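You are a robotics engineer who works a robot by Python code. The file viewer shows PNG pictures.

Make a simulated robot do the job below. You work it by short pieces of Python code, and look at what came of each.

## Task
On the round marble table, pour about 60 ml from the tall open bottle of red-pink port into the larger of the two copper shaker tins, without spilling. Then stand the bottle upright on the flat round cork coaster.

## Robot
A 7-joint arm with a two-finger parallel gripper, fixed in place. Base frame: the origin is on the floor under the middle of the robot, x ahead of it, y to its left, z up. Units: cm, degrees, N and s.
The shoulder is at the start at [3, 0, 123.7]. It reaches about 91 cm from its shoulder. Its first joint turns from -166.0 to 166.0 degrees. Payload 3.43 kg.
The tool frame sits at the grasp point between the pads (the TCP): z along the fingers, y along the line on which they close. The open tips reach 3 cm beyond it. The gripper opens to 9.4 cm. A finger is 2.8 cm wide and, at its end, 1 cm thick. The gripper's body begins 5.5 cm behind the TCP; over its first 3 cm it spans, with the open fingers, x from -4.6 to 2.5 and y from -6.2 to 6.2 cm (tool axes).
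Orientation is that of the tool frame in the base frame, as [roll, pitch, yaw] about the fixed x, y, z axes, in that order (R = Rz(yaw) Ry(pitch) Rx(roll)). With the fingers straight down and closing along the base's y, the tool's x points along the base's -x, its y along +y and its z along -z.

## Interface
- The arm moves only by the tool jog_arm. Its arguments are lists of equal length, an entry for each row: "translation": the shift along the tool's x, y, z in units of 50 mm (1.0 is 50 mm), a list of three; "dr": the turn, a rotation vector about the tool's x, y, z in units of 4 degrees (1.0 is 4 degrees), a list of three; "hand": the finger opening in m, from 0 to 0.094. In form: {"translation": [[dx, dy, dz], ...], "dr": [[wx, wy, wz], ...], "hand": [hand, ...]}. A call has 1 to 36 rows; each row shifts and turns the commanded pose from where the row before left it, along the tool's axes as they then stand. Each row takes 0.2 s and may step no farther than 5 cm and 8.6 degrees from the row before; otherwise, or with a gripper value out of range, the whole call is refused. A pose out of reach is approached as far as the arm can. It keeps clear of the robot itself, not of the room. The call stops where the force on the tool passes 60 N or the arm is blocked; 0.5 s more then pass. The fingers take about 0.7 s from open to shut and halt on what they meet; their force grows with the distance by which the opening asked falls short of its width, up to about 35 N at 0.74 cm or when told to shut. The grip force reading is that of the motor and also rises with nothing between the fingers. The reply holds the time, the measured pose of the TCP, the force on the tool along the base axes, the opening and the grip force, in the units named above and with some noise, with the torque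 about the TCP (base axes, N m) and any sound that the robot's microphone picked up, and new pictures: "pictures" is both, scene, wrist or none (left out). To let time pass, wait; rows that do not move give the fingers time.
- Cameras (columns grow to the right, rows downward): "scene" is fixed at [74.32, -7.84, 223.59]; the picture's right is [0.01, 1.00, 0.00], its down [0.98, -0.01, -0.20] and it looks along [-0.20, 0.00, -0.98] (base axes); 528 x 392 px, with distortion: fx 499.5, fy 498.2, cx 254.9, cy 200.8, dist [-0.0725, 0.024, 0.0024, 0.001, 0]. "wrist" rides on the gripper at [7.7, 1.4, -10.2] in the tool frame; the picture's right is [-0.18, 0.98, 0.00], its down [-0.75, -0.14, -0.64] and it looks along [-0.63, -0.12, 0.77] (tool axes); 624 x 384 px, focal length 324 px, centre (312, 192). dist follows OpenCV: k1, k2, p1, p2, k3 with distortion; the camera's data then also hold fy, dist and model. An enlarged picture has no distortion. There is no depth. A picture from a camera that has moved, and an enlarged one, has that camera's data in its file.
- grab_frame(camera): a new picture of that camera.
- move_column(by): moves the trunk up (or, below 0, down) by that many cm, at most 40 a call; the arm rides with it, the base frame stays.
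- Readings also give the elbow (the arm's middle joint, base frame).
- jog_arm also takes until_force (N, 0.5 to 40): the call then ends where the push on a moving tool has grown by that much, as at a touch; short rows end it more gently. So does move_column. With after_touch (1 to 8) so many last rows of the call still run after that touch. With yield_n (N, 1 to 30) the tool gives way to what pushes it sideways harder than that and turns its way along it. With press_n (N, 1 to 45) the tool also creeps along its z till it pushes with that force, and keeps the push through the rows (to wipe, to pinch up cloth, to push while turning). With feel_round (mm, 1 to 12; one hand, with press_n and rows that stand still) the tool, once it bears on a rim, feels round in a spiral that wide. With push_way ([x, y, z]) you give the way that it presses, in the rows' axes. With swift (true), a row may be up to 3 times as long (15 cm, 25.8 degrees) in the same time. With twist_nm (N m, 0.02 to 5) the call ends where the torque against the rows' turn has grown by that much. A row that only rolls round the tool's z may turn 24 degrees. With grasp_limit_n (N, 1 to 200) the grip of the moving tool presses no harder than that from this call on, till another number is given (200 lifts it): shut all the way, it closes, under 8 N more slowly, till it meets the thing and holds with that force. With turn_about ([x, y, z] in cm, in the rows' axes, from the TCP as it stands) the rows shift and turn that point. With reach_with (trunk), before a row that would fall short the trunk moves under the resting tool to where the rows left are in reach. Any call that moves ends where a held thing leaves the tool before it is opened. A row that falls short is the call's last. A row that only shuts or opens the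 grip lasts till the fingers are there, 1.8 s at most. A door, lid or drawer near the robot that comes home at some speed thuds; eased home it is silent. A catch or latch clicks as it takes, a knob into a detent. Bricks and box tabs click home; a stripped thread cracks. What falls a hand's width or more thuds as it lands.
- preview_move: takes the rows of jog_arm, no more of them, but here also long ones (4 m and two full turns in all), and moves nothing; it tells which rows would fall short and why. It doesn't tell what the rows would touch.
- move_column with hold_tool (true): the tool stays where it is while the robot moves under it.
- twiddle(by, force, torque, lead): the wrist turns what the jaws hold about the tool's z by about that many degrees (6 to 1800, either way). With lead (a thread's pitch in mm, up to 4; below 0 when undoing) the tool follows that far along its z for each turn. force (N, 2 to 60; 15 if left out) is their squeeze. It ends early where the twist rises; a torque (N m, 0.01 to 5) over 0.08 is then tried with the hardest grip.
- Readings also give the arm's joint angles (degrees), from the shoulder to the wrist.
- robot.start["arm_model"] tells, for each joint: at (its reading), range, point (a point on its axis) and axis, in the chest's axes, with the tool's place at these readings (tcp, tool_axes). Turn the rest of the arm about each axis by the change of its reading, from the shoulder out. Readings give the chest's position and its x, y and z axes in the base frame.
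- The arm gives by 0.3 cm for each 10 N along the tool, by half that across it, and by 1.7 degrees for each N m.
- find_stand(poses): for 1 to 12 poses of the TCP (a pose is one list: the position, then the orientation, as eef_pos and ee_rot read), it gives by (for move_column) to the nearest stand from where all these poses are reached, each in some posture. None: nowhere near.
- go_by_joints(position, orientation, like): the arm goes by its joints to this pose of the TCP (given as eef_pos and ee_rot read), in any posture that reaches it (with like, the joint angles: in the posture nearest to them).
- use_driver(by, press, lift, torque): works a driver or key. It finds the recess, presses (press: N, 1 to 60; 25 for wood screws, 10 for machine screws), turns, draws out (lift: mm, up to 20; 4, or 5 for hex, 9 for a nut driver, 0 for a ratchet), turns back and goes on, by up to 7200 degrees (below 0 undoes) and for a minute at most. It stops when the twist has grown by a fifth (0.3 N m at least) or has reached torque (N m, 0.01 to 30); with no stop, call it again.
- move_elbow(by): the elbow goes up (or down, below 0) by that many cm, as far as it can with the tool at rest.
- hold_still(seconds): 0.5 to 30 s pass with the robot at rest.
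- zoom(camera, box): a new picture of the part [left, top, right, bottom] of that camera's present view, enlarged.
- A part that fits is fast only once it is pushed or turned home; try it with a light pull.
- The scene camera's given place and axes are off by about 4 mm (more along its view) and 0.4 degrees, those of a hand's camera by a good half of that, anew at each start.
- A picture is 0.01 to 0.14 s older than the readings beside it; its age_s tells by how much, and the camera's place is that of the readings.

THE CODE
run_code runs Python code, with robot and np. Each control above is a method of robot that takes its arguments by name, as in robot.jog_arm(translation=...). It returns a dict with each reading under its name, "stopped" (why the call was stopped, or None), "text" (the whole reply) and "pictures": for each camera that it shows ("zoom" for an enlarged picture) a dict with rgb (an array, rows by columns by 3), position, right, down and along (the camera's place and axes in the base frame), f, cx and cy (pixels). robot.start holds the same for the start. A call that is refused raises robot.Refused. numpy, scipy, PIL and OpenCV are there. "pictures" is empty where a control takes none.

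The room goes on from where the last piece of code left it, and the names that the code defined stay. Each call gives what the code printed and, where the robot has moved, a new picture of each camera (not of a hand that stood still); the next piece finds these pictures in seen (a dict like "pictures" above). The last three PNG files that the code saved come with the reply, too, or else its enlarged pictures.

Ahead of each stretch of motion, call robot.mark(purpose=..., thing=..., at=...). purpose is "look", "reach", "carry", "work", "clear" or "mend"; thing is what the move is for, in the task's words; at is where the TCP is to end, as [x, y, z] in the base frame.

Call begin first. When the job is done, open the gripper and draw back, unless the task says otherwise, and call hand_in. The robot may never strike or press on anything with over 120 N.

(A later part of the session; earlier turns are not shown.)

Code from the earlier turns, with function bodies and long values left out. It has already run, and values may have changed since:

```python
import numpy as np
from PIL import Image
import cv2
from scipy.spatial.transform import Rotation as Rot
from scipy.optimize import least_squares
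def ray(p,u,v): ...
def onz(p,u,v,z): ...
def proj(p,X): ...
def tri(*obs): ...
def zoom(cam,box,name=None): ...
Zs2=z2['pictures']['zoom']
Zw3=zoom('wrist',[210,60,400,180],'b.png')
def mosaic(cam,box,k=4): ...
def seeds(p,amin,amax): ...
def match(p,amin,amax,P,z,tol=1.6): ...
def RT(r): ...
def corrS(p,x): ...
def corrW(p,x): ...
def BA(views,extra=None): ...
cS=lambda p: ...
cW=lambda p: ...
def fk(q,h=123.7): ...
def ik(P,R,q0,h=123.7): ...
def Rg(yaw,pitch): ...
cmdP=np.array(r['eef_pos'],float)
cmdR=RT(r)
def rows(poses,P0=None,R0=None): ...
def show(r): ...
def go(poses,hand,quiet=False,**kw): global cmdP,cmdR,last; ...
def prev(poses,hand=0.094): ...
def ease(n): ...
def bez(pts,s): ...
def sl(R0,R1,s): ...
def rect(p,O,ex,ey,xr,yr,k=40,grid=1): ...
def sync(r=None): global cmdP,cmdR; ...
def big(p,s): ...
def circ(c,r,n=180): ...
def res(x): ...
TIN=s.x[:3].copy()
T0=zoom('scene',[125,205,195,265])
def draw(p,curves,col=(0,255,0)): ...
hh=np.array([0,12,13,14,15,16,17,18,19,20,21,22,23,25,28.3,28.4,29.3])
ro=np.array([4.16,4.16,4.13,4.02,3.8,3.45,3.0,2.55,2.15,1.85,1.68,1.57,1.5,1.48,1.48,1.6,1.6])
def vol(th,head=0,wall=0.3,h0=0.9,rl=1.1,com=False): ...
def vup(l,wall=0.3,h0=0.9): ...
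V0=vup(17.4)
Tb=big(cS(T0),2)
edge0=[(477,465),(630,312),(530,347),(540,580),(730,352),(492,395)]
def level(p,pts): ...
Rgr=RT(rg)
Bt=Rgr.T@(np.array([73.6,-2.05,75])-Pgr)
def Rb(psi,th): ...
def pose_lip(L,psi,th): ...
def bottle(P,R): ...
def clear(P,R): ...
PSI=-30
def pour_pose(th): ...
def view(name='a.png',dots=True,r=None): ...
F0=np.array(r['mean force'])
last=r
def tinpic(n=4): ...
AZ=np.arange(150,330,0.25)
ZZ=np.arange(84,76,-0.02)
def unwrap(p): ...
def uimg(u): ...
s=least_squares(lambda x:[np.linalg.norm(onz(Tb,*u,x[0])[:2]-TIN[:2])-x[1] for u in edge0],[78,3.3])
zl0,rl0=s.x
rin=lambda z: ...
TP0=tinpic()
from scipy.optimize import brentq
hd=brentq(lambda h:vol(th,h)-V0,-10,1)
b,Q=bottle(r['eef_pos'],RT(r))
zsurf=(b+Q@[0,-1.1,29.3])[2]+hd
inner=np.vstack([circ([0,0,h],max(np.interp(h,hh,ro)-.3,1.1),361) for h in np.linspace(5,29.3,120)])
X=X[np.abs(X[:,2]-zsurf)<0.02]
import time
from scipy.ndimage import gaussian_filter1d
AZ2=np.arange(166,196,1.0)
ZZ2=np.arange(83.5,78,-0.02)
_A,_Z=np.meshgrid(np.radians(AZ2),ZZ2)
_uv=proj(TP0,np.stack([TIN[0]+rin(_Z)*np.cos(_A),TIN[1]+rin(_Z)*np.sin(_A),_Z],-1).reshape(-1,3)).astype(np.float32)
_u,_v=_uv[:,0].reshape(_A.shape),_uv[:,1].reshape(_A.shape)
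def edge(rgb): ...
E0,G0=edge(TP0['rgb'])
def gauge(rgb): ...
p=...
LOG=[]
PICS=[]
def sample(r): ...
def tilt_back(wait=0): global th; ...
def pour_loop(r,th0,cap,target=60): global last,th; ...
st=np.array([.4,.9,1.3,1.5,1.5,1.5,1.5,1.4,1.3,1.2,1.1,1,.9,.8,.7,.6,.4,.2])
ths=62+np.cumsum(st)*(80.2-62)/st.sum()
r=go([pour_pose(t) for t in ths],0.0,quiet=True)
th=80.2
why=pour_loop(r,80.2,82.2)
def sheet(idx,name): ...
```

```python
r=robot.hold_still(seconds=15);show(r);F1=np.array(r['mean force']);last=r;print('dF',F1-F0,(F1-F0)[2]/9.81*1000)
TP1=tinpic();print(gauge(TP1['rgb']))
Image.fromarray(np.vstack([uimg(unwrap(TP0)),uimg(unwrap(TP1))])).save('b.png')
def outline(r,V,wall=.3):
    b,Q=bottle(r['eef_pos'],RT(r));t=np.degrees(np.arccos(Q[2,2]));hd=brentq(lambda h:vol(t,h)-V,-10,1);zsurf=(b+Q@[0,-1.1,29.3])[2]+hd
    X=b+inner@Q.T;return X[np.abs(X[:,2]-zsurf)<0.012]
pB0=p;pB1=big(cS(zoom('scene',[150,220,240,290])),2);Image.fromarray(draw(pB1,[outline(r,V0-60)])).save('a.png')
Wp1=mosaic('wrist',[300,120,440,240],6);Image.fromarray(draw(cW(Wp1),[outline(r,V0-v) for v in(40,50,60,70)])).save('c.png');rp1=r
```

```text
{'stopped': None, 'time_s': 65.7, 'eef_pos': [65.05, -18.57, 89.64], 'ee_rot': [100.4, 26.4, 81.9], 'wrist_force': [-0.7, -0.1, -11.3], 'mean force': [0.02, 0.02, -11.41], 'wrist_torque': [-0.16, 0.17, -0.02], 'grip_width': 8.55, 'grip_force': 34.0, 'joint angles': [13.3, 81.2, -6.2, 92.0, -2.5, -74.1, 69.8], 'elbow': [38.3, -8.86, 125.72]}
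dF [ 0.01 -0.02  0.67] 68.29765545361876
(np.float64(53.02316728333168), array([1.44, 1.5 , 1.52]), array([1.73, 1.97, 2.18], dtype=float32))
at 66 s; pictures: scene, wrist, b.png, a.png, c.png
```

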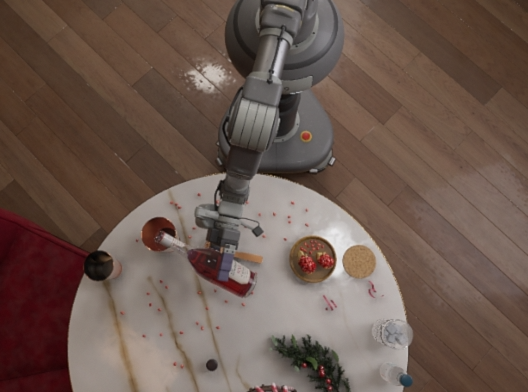

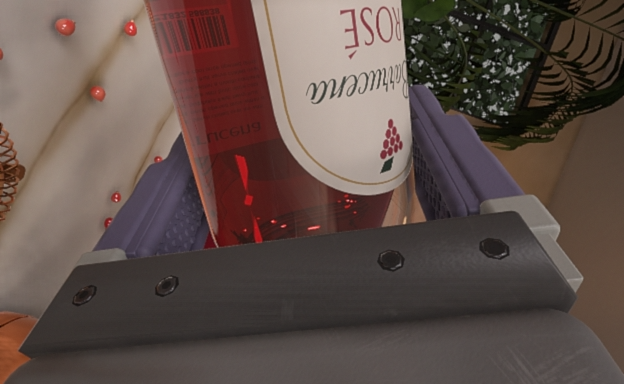

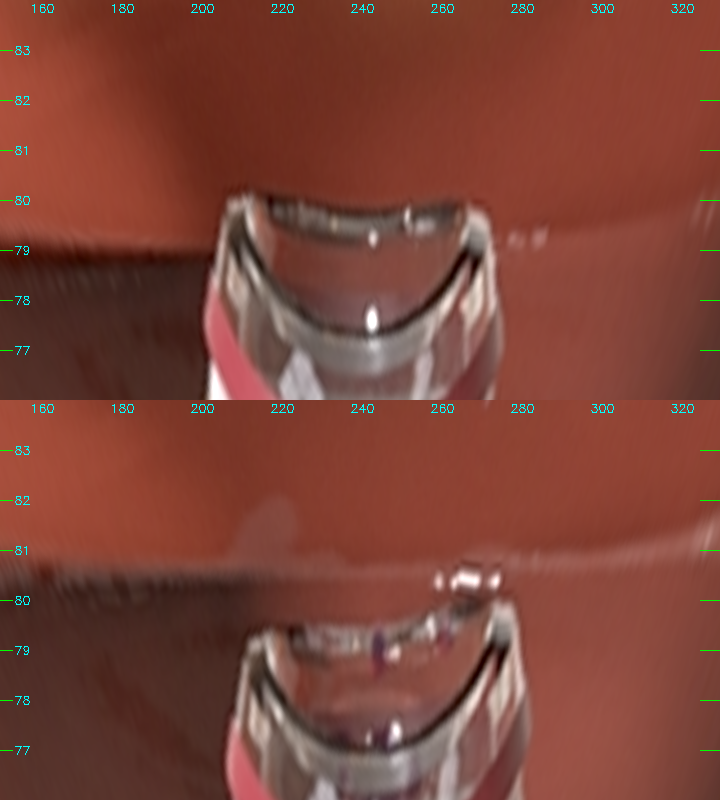

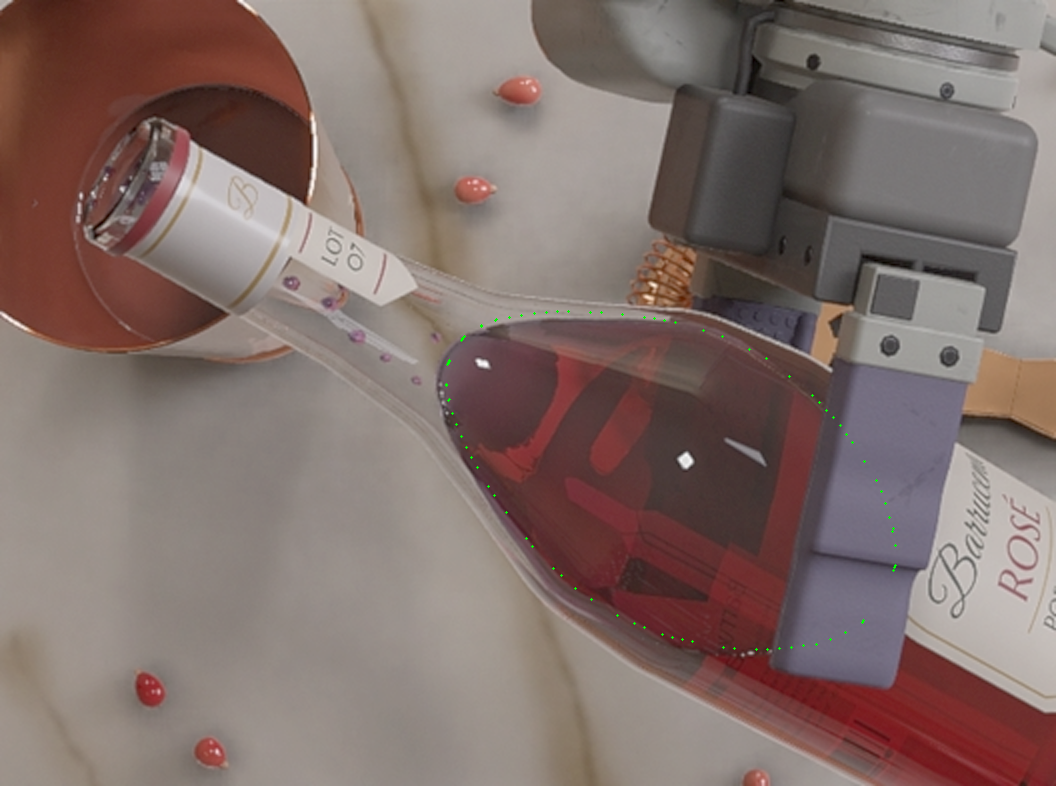

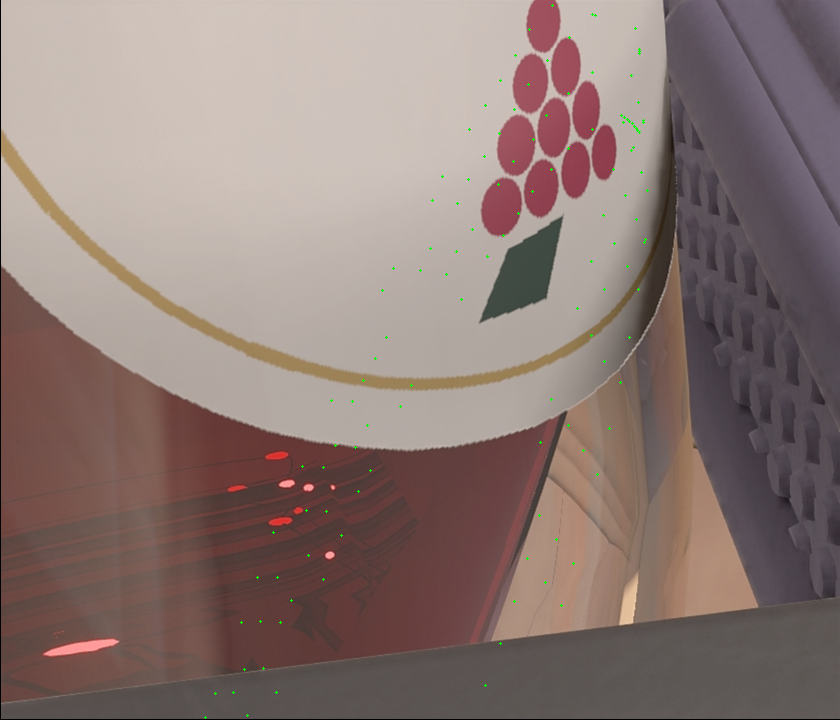

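```python
def cork(p,c,rad):
    a=cv2.GaussianBlur(p['rgb'].astype(np.float32),(0,0),0.8);m=((a[...,0]-a[...,2])/(a[...,0]+1)>0.27).astype(np.uint8)
    cs,_=cv2.findContours(m,cv2.RETR_LIST,cv2.CHAIN_APPROX_NONE)
    cs=[k for k in cs if cv2.pointPolygonTest(k,c,False)>0 and cv2.contourArea(k)>rad*rad*2];return min(cs,key=cv2.contourArea)[::6,0].astype(float)
cs_=cork(Zs2,(402,147),58);cw_=cork(Zw3,(420,130),80)
s=least_squares(lambda x:[np.linalg.norm(onz(p,*u,x[2])[:2]-x[:2])-x[3] for p,c in((cS(Zs2),cs_),(cW(Zw3),cw_)) for u in c],[63,22,75.5,5]);print(s.x,np.abs(s.fun).max())
CO=s.x.copy()
PS_=10
R2=Rb(PS_,0)@Rgr;P2=np.array([CO[0],CO[1]+0.15,77.5])-R2@Bt
def sm(x): x=np.clip(x,0,1);return x*x*(3-2*x)
n=34;path=[]
for i in range(1,n+1):
    t=i/n;s_=sm(t)
    path.append((bez([cmdP,cmdP+[0.5,4,7],(63.5,8,98),P2+[0,0,10],P2],s_),Rb(PSI+(PS_-PSI)*sm(t/0.9),62*(1-sm(t/0.65)))@Rgr))
for P,R in path[::3]: print(P,clear(P,R),bottle(P,R)[0])
assert abs(CO[0]-62.8)<1 and abs(CO[1]-21.8)<1
assert min(clear(*c)[0] for c in path)>2
assert all(clear(*c)[1]>7 for c in path if -2<bottle(*c)[0][1]<18)
prev(path,0)
robot.mark(purpose='carry',thing='bottle of port onto the cork coaster',at=[float(v) for v in P2-[0,0,2]])
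r=go(path,0.0)
Zc=big(cS(zoom('scene',[325,225,415,295])),2);b,Q=bottle(r['eef_pos'],RT(r));print(b)
Image.fromarray(draw(Zc,[circ(CO[:3],CO[3],40),b+circ([0,0,29.3],1.6,20)@Q.T,b+circ([0,0,0.5],4.16,40)@Q.T])).save('a.png')
```

```text
[63.03 21.81 75.31  5.  ] 0.10695397758053815
[ 65.08 -18.45  89.71] (np.float64(2.8202262649526304), np.float64(5.934213726935269), array([ 57.16, -33.58,  97.11]), np.float64(61.630660428182274)) [ 70.38 -10.56  84.59]
[ 65.13 -17.72  90.66] (np.float64(5.101385535695816), np.float64(6.2671349276205035), array([ 58.01, -32.46,  99.52]), np.float64(56.64199140604091)) [ 69.96 -10.1   84.74]
[ 65.12 -15.54  92.33] (np.float64(9.560761103875212), np.float64(6.964707317172113), array([ 59.6 , -29.17, 103.72]), np.float64(47.27983638106884)) [69.04 -8.63 85.02]
[ 64.94 -11.27  94.15] (np.float64(14.863002674646735), np.float64(7.960291465654137), array([ 61.46, -22.81, 108.33]), np.float64(35.40525322681108)) [67.7  -5.63 85.37]
[64.53 -4.95 95.66] (np.float64(21.609321893625523), np.float64(9.115366808465112), array([ 63.01, -13.52, 112.11]), np.float64(22.87929981681254)) [66.23 -1.06 85.73]
[63.96  2.53 96.5 ] (np.float64(29.242705534517334), np.float64(10.11838246499012), array([ 63.83,  -2.79, 114.34]), np.float64(11.563034024618327)) [64.95  4.56 85.95]
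[63.37  9.82 96.46] (np.float64(36.31674388339666), np.float64(10.470973021085555), array([ 63.91,   7.12, 114.87]), np.float64(3.317513723773159)) [64.07 10.41 85.71]
[62.88 15.69 95.43] (np.float64(41.91429958154247), np.float64(9.663839195307318), array([ 63.62,  14.12, 113.96]), np.float64(0.003796787945819889)) [63.55 15.72 84.66]
[62.57 19.48 93.53] (np.float64(45.687489586200016), np.float64(7.756052347941861), array([ 63.41,  17.97, 112.06]), np.float64(0.0)) [63.23 19.56 82.76]
[62.42 21.29 91.17] (np.float64(47.501340452665865), np.float64(5.398578065783624), array([ 63.33,  19.82, 109.7 ]), np.float64(0.0)) [63.08 21.4  80.4 ]
[62.37 21.8  89.12] (np.float64(48.04171410007199), np.float64(3.349910075080004), array([ 63.31,  20.35, 107.65]), np.float64(0.0)) [63.03 21.92 78.35]
[62.37 21.84 88.27] (np.float64(48.108351450224745), np.float64(2.5), array([ 63.31,  20.39, 106.8 ]), np.float64(0.0)) [63.03 21.96 77.5 ]
every row is in reach
{'stopped': None, 'time_s': 72.8, 'eef_pos': [62.35, 21.76, 88.22], 'ee_rot': [-179.2, 70.3, -169.3], 'wrist_force': [0.8, 1.0, -11.2], 'mean force': None, 'wrist_torque': [-0.01, 0.08, -0.01], 'grip_width': 8.55, 'grip_force': 34.2, 'joint angles': [-37.3, 78.8, -15.0, 95.8, 19.8, -59.5, 12.4], 'elbow': [32.5, 21.19, 127.14]}
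err [-0.02 -0.08 -0.05] [ 0.06  0.22 -0.22]
[62.97 21.89 77.45]
at 73 s; pictures: scene, wrist, a.png
```

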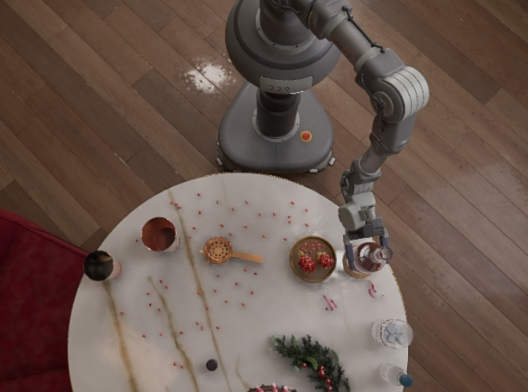

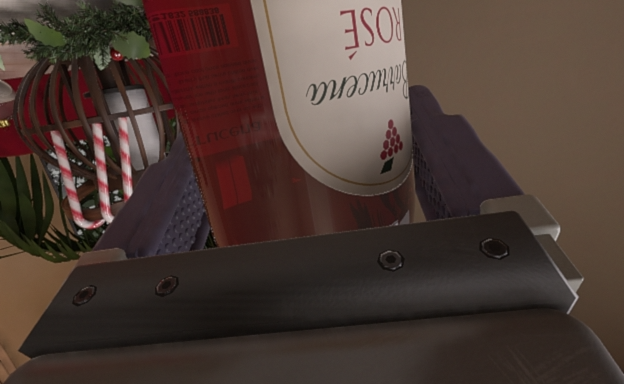

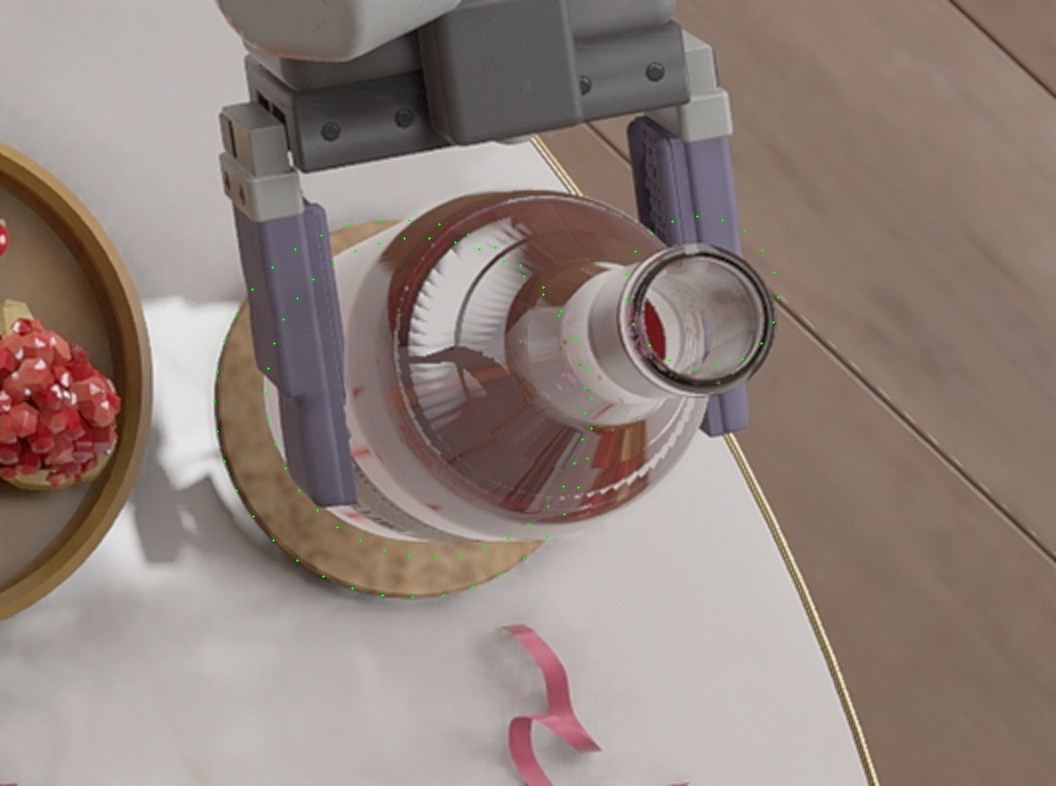

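```python
b,Q=bottle(r['eef_pos'],RT(r));top=b+Q@[0,0,29.3];obs=onz(Zc,697,319,top[2]);dd=obs-top+[0,0.2,0];ang=np.degrees(dd@Q[:,0]/18.8);print(dd,ang)
dQ=Rot.from_rotvec(Q[:,1]*np.radians(ang)).as_matrix();piv=b+Q@[0,0,10.5];Qn=dQ@Q;bn=piv-Qn@[0,0,10.5]
Rgr=Qn.T@RT(r);Bt=RT(r).T@(bn-r['eef_pos'])
sync();R3=Rb(PS_,0)@Rgr;P3=np.array([CO[0],CO[1]+0.2,76.0])-R3@Bt
path=[(bez([cmdP,P3],s),sl(cmdR,R3,s)) for s in(.15,.45,.75,1)]+[(P3-[0,0,0.13*i],R3) for i in range(1,10)]
r=go(path,0.0,until_force=8)
r=robot.hold_still(seconds=0.6);last=r;show(r);print(bottle(r['eef_pos'],RT(r)))
Zc=big(cS(zoom('scene',[325,225,415,295])),2)
Image.fromarray(draw(Zc,[circ(CO[:3],CO[3],40),circ(CO[:3]+[0,0,29.4],1.6,20),circ(CO[:3]+[0,0,.6],4.16,40)])).save('a.png')
```

```text
[0.56 0.07 0.  ] 1.7159337124873566
STOP time_s: 75.7
eef_pos: [62.23, 21.78, 86.49]
ee_rot: [-179.0, 72.4, -168.6]
wrist_force: [0.5, -1.2, -4.4]
wrist_torque: [0.01, 0.0, -0.02]
grip_width: 8.55
grip_force: 33.7
joint angles: [-37.2, 82.6, -14.7, 92.7, 20.8, -62.2, 12.1]
elbow: [32.73, 21.17, 124.76]
joints allow a turn about the tool's z of: [250.0, -250.0]
trunk travel left (down, up): [-24.7, 34.3]
chest position: [0.16, 0.1, 123.67]
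chest axes: [[1.0, 0.0, -0.0006], [0.0, 1.0, -0.0002], [0.0006, 0.0002, 1.0]]
stopped in row 12: the force on the tool changed by as much as was asked; the commanded pose now lies on the row's line, as far along as the tool got
{'stopped': "stopped in row 12: the force on the tool changed by as much as was asked; the commanded pose now lies on the row's line, as far along as the tool got", 'time_s': 75.7, 'eef_pos': [62.23, 21.78, 86.49], 'ee_rot': [-179.0, 72.4, -168.6], 'wrist_force': [0.5, -1.2, -4.4], 'mean force': None, 'wrist_torque': [0.01, 0.0, -0.02], 'grip_width': 8.55, 'grip_force': 33.7, 'joint angles': [-37.2, 82.6, -14.7, 92.7, 20.8, -62.2, 12.1], 'elbow': [32.73, 21.17, 124.76]}
err [0. 0. 0.] [0. 0. 0.]
{'stopped': None, 'time_s': 76.3, 'eef_pos': [62.23, 21.79, 86.49], 'ee_rot': [-179.0, 72.3, -168.8], 'wrist_force': [0.8, -1.7, -5.9], 'mean force': [0.47, -0.6, -5.98], 'wrist_torque': [0.01, 0.0, 0.02], 'grip_width': 8.55, 'grip_force': 34.7, 'joint angles': [-37.2, 82.6, -14.7, 92.7, 20.8, -62.2, 12.2], 'elbow': [32.73, 21.17, 124.76]}
(array([62.91, 21.92, 75.74]), array([[ 0.98, -0.18, -0.  ],
       [ 0.18,  0.98, -0.  ],
       [ 0.  ,  0.  ,  1.  ]]))
at 76 s; pictures: scene, wrist, a.png
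```

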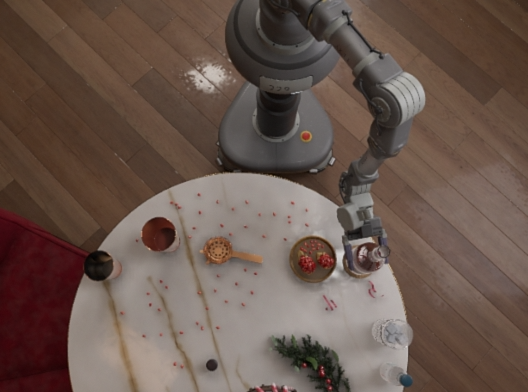

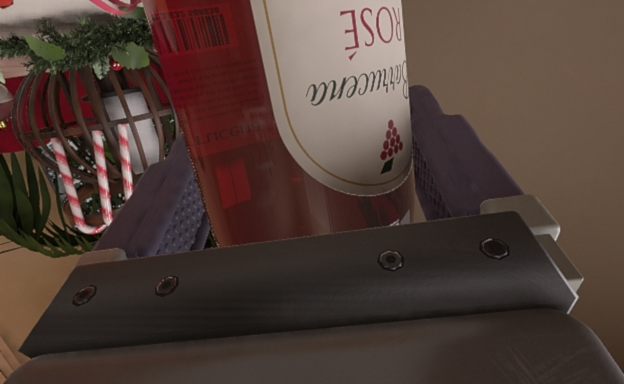

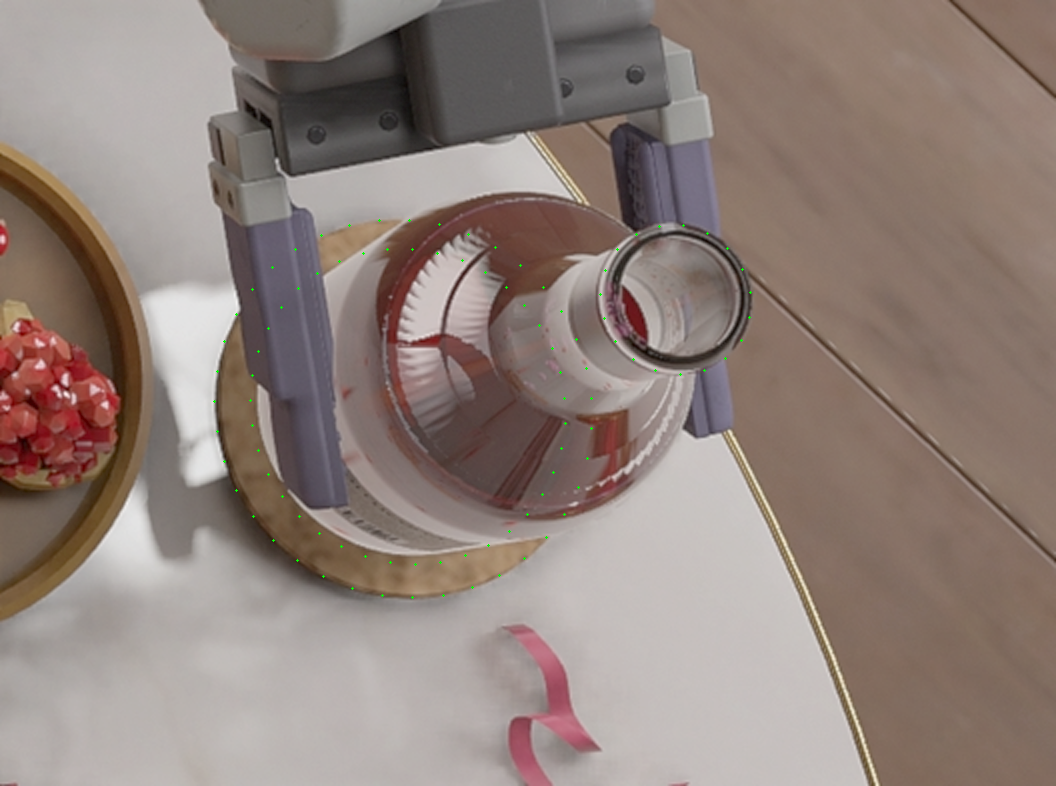

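```python
sync();back=-Rb(PS_,0)[:,0];Pe=cmdP+back*17+[0,0,13]
robot.mark(purpose='clear',thing='bottle of port',at=[float(v) for v in Pe])
Pd=cmdP-[0,0,0.1]
r=go([(Pd,cmdR)]*5,[0.0,0.080,0.087,0.094,0.094])
assert r['grip_width']>9.3 and not r['stopped']
path=[(bez([cmdP,cmdP+back*11+[0,0,3.5],Pe],s),sl(cmdR,Rg(PS_,36),sm((s-.25)/.75))) for s in ease(13)]
r=go(path,0.094)
ME=mosaic('scene',[70,170,420,392],4);Image.fromarray(ME['rgb']).save('me.png')
pw=cW(mosaic('wrist',[220,0,420,240],5));d=np.array([CO[0],CO[1],0])-pw['position'];d[2]=0;d/=np.linalg.norm(d)
Image.fromarray(rect(pw,[CO[0],CO[1],75.7],np.cross(d,[0,0,1]),[0,0,1],(-6,6),(7,31),k=55)).save('c.png')
TP2=tinpic();Image.fromarray(np.vstack([uimg(unwrap(cS(T0))),uimg(unwrap(TP2))])).save('b.png')
```

```text
{'stopped': None, 'time_s': 78.1, 'eef_pos': [62.27, 21.88, 86.11], 'ee_rot': [-179.1, 72.4, -168.8], 'wrist_force': [-0.5, -0.2, 0.4], 'mean force': [0.13, -0.23, -0.89], 'wrist_torque': [-0.03, 0.0, -0.01], 'grip_width': 9.43, 'grip_force': 0.1, 'joint angles': [-37.1, 82.9, -14.6, 92.2, 20.9, -62.0, 12.1], 'elbow': [32.6, 21.19, 124.58]}
err [ 0.04  0.09 -0.28] [ 0.05 -0.09  0.1 ]
{'stopped': None, 'time_s': 81.1, 'eef_pos': [45.38, 18.79, 99.33], 'ee_rot': [179.9, 54.0, -169.9], 'wrist_force': [0.3, -0.3, 0.3], 'mean force': None, 'wrist_torque': [-0.02, -0.03, -0.04], 'grip_width': 9.43, 'grip_force': 0.0, 'joint angles': [-42.8, 49.2, -11.9, 136.6, 17.1, -55.8, 12.5], 'elbow': [25.56, 19.89, 144.88]}
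err [-0.11 -0.05 -0.16] [0.06 0.01 0.18]
at 81 s; pictures: scene, wrist, me.png, c.png, b.png
```

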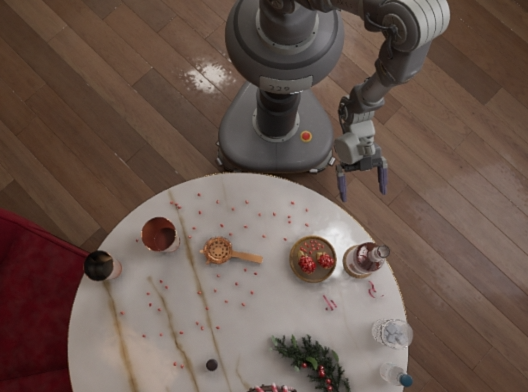

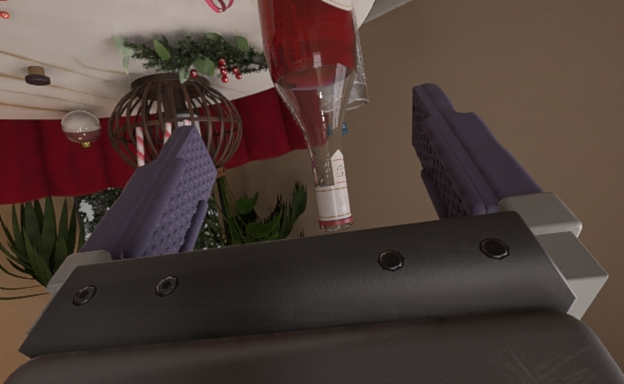

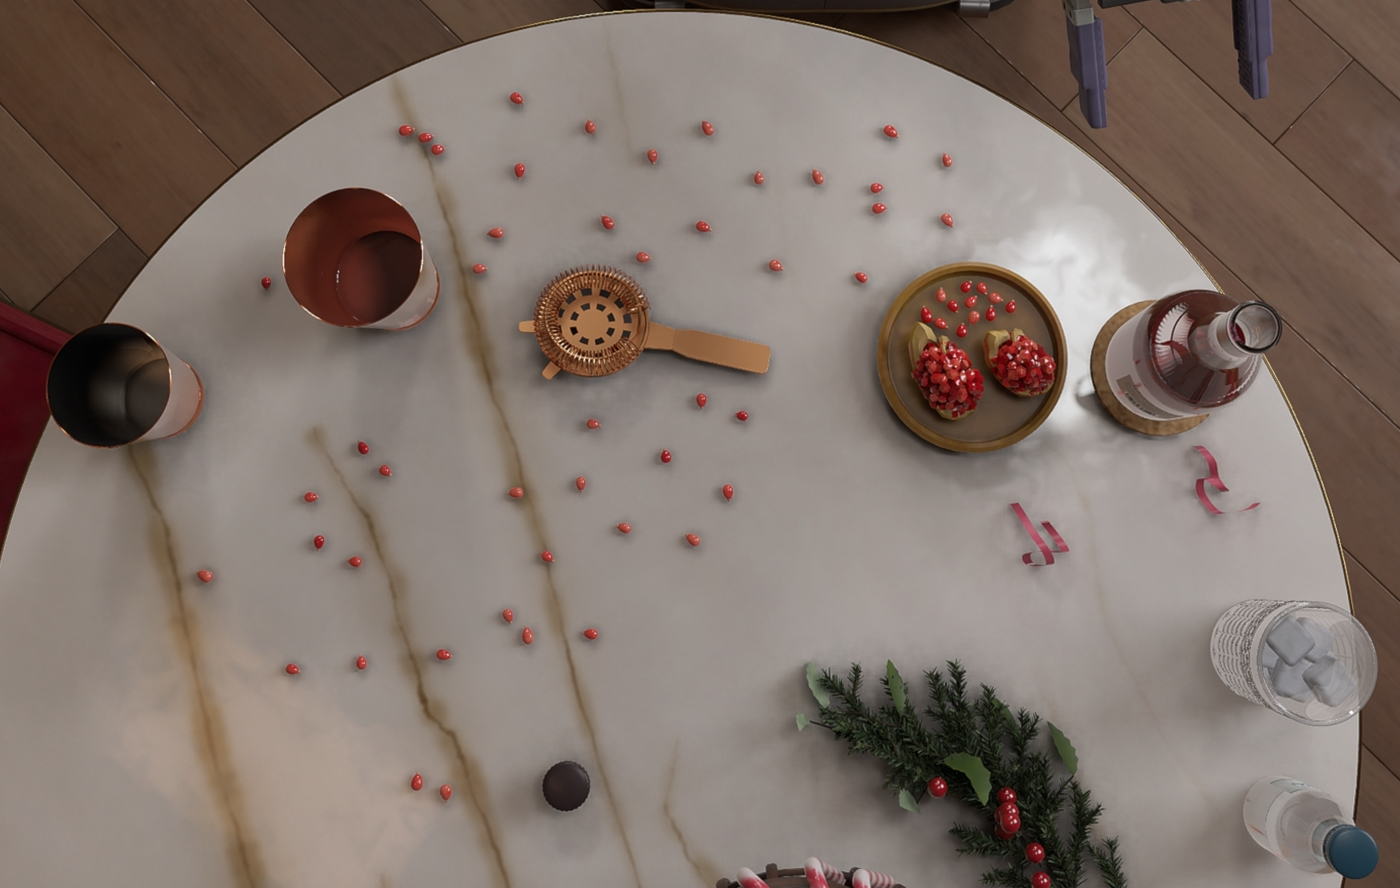

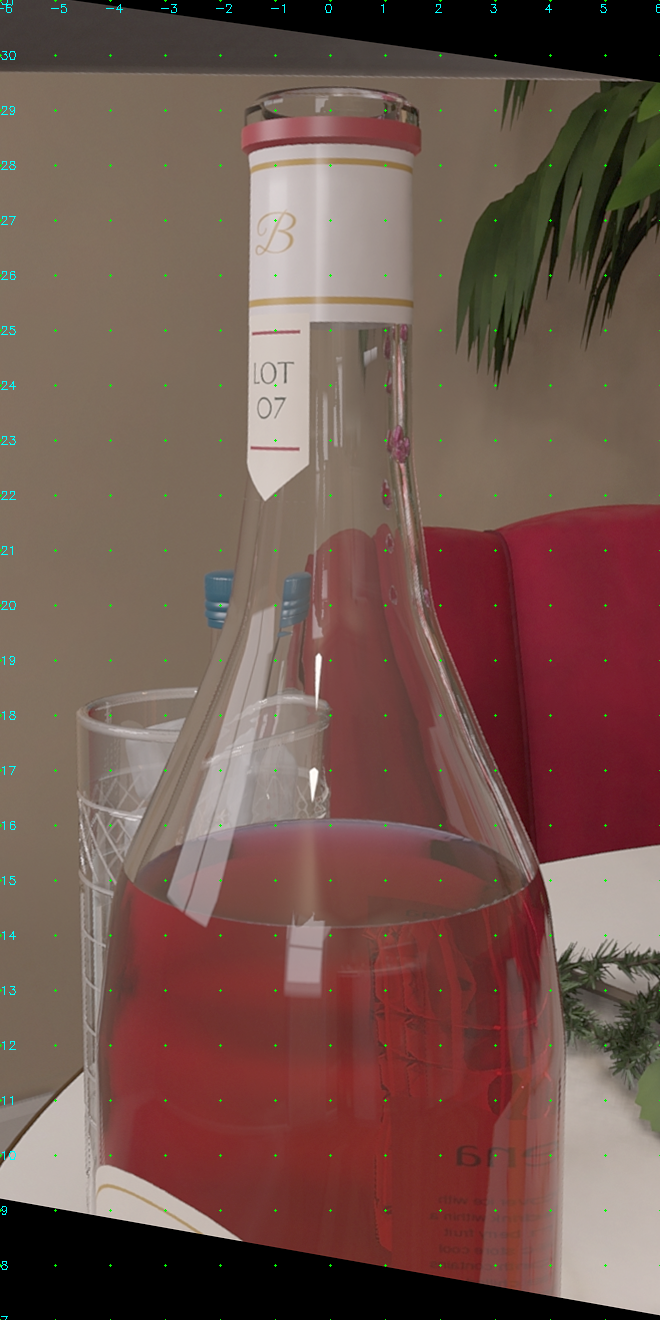

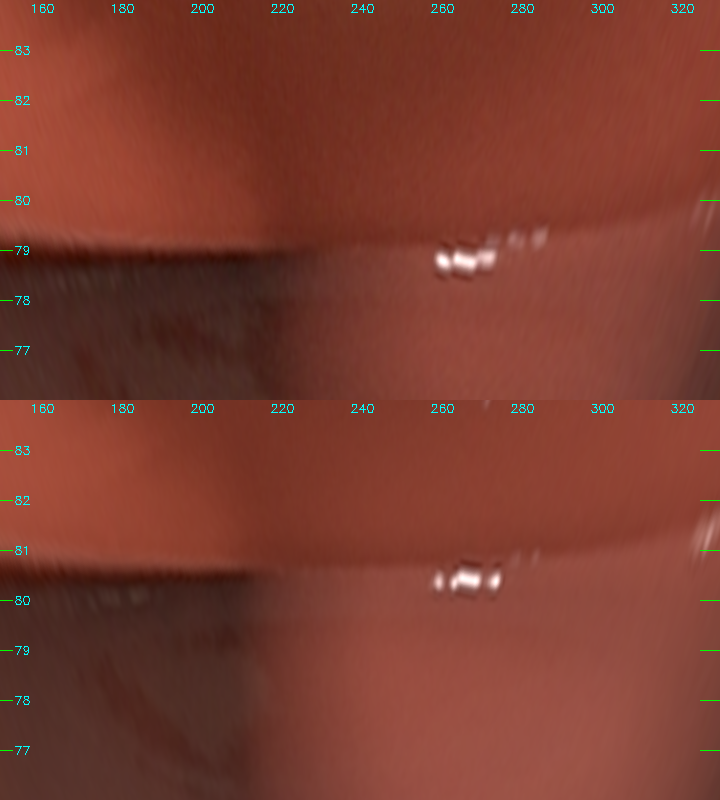

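Request:
hand_in()

```text
Handed in.
```

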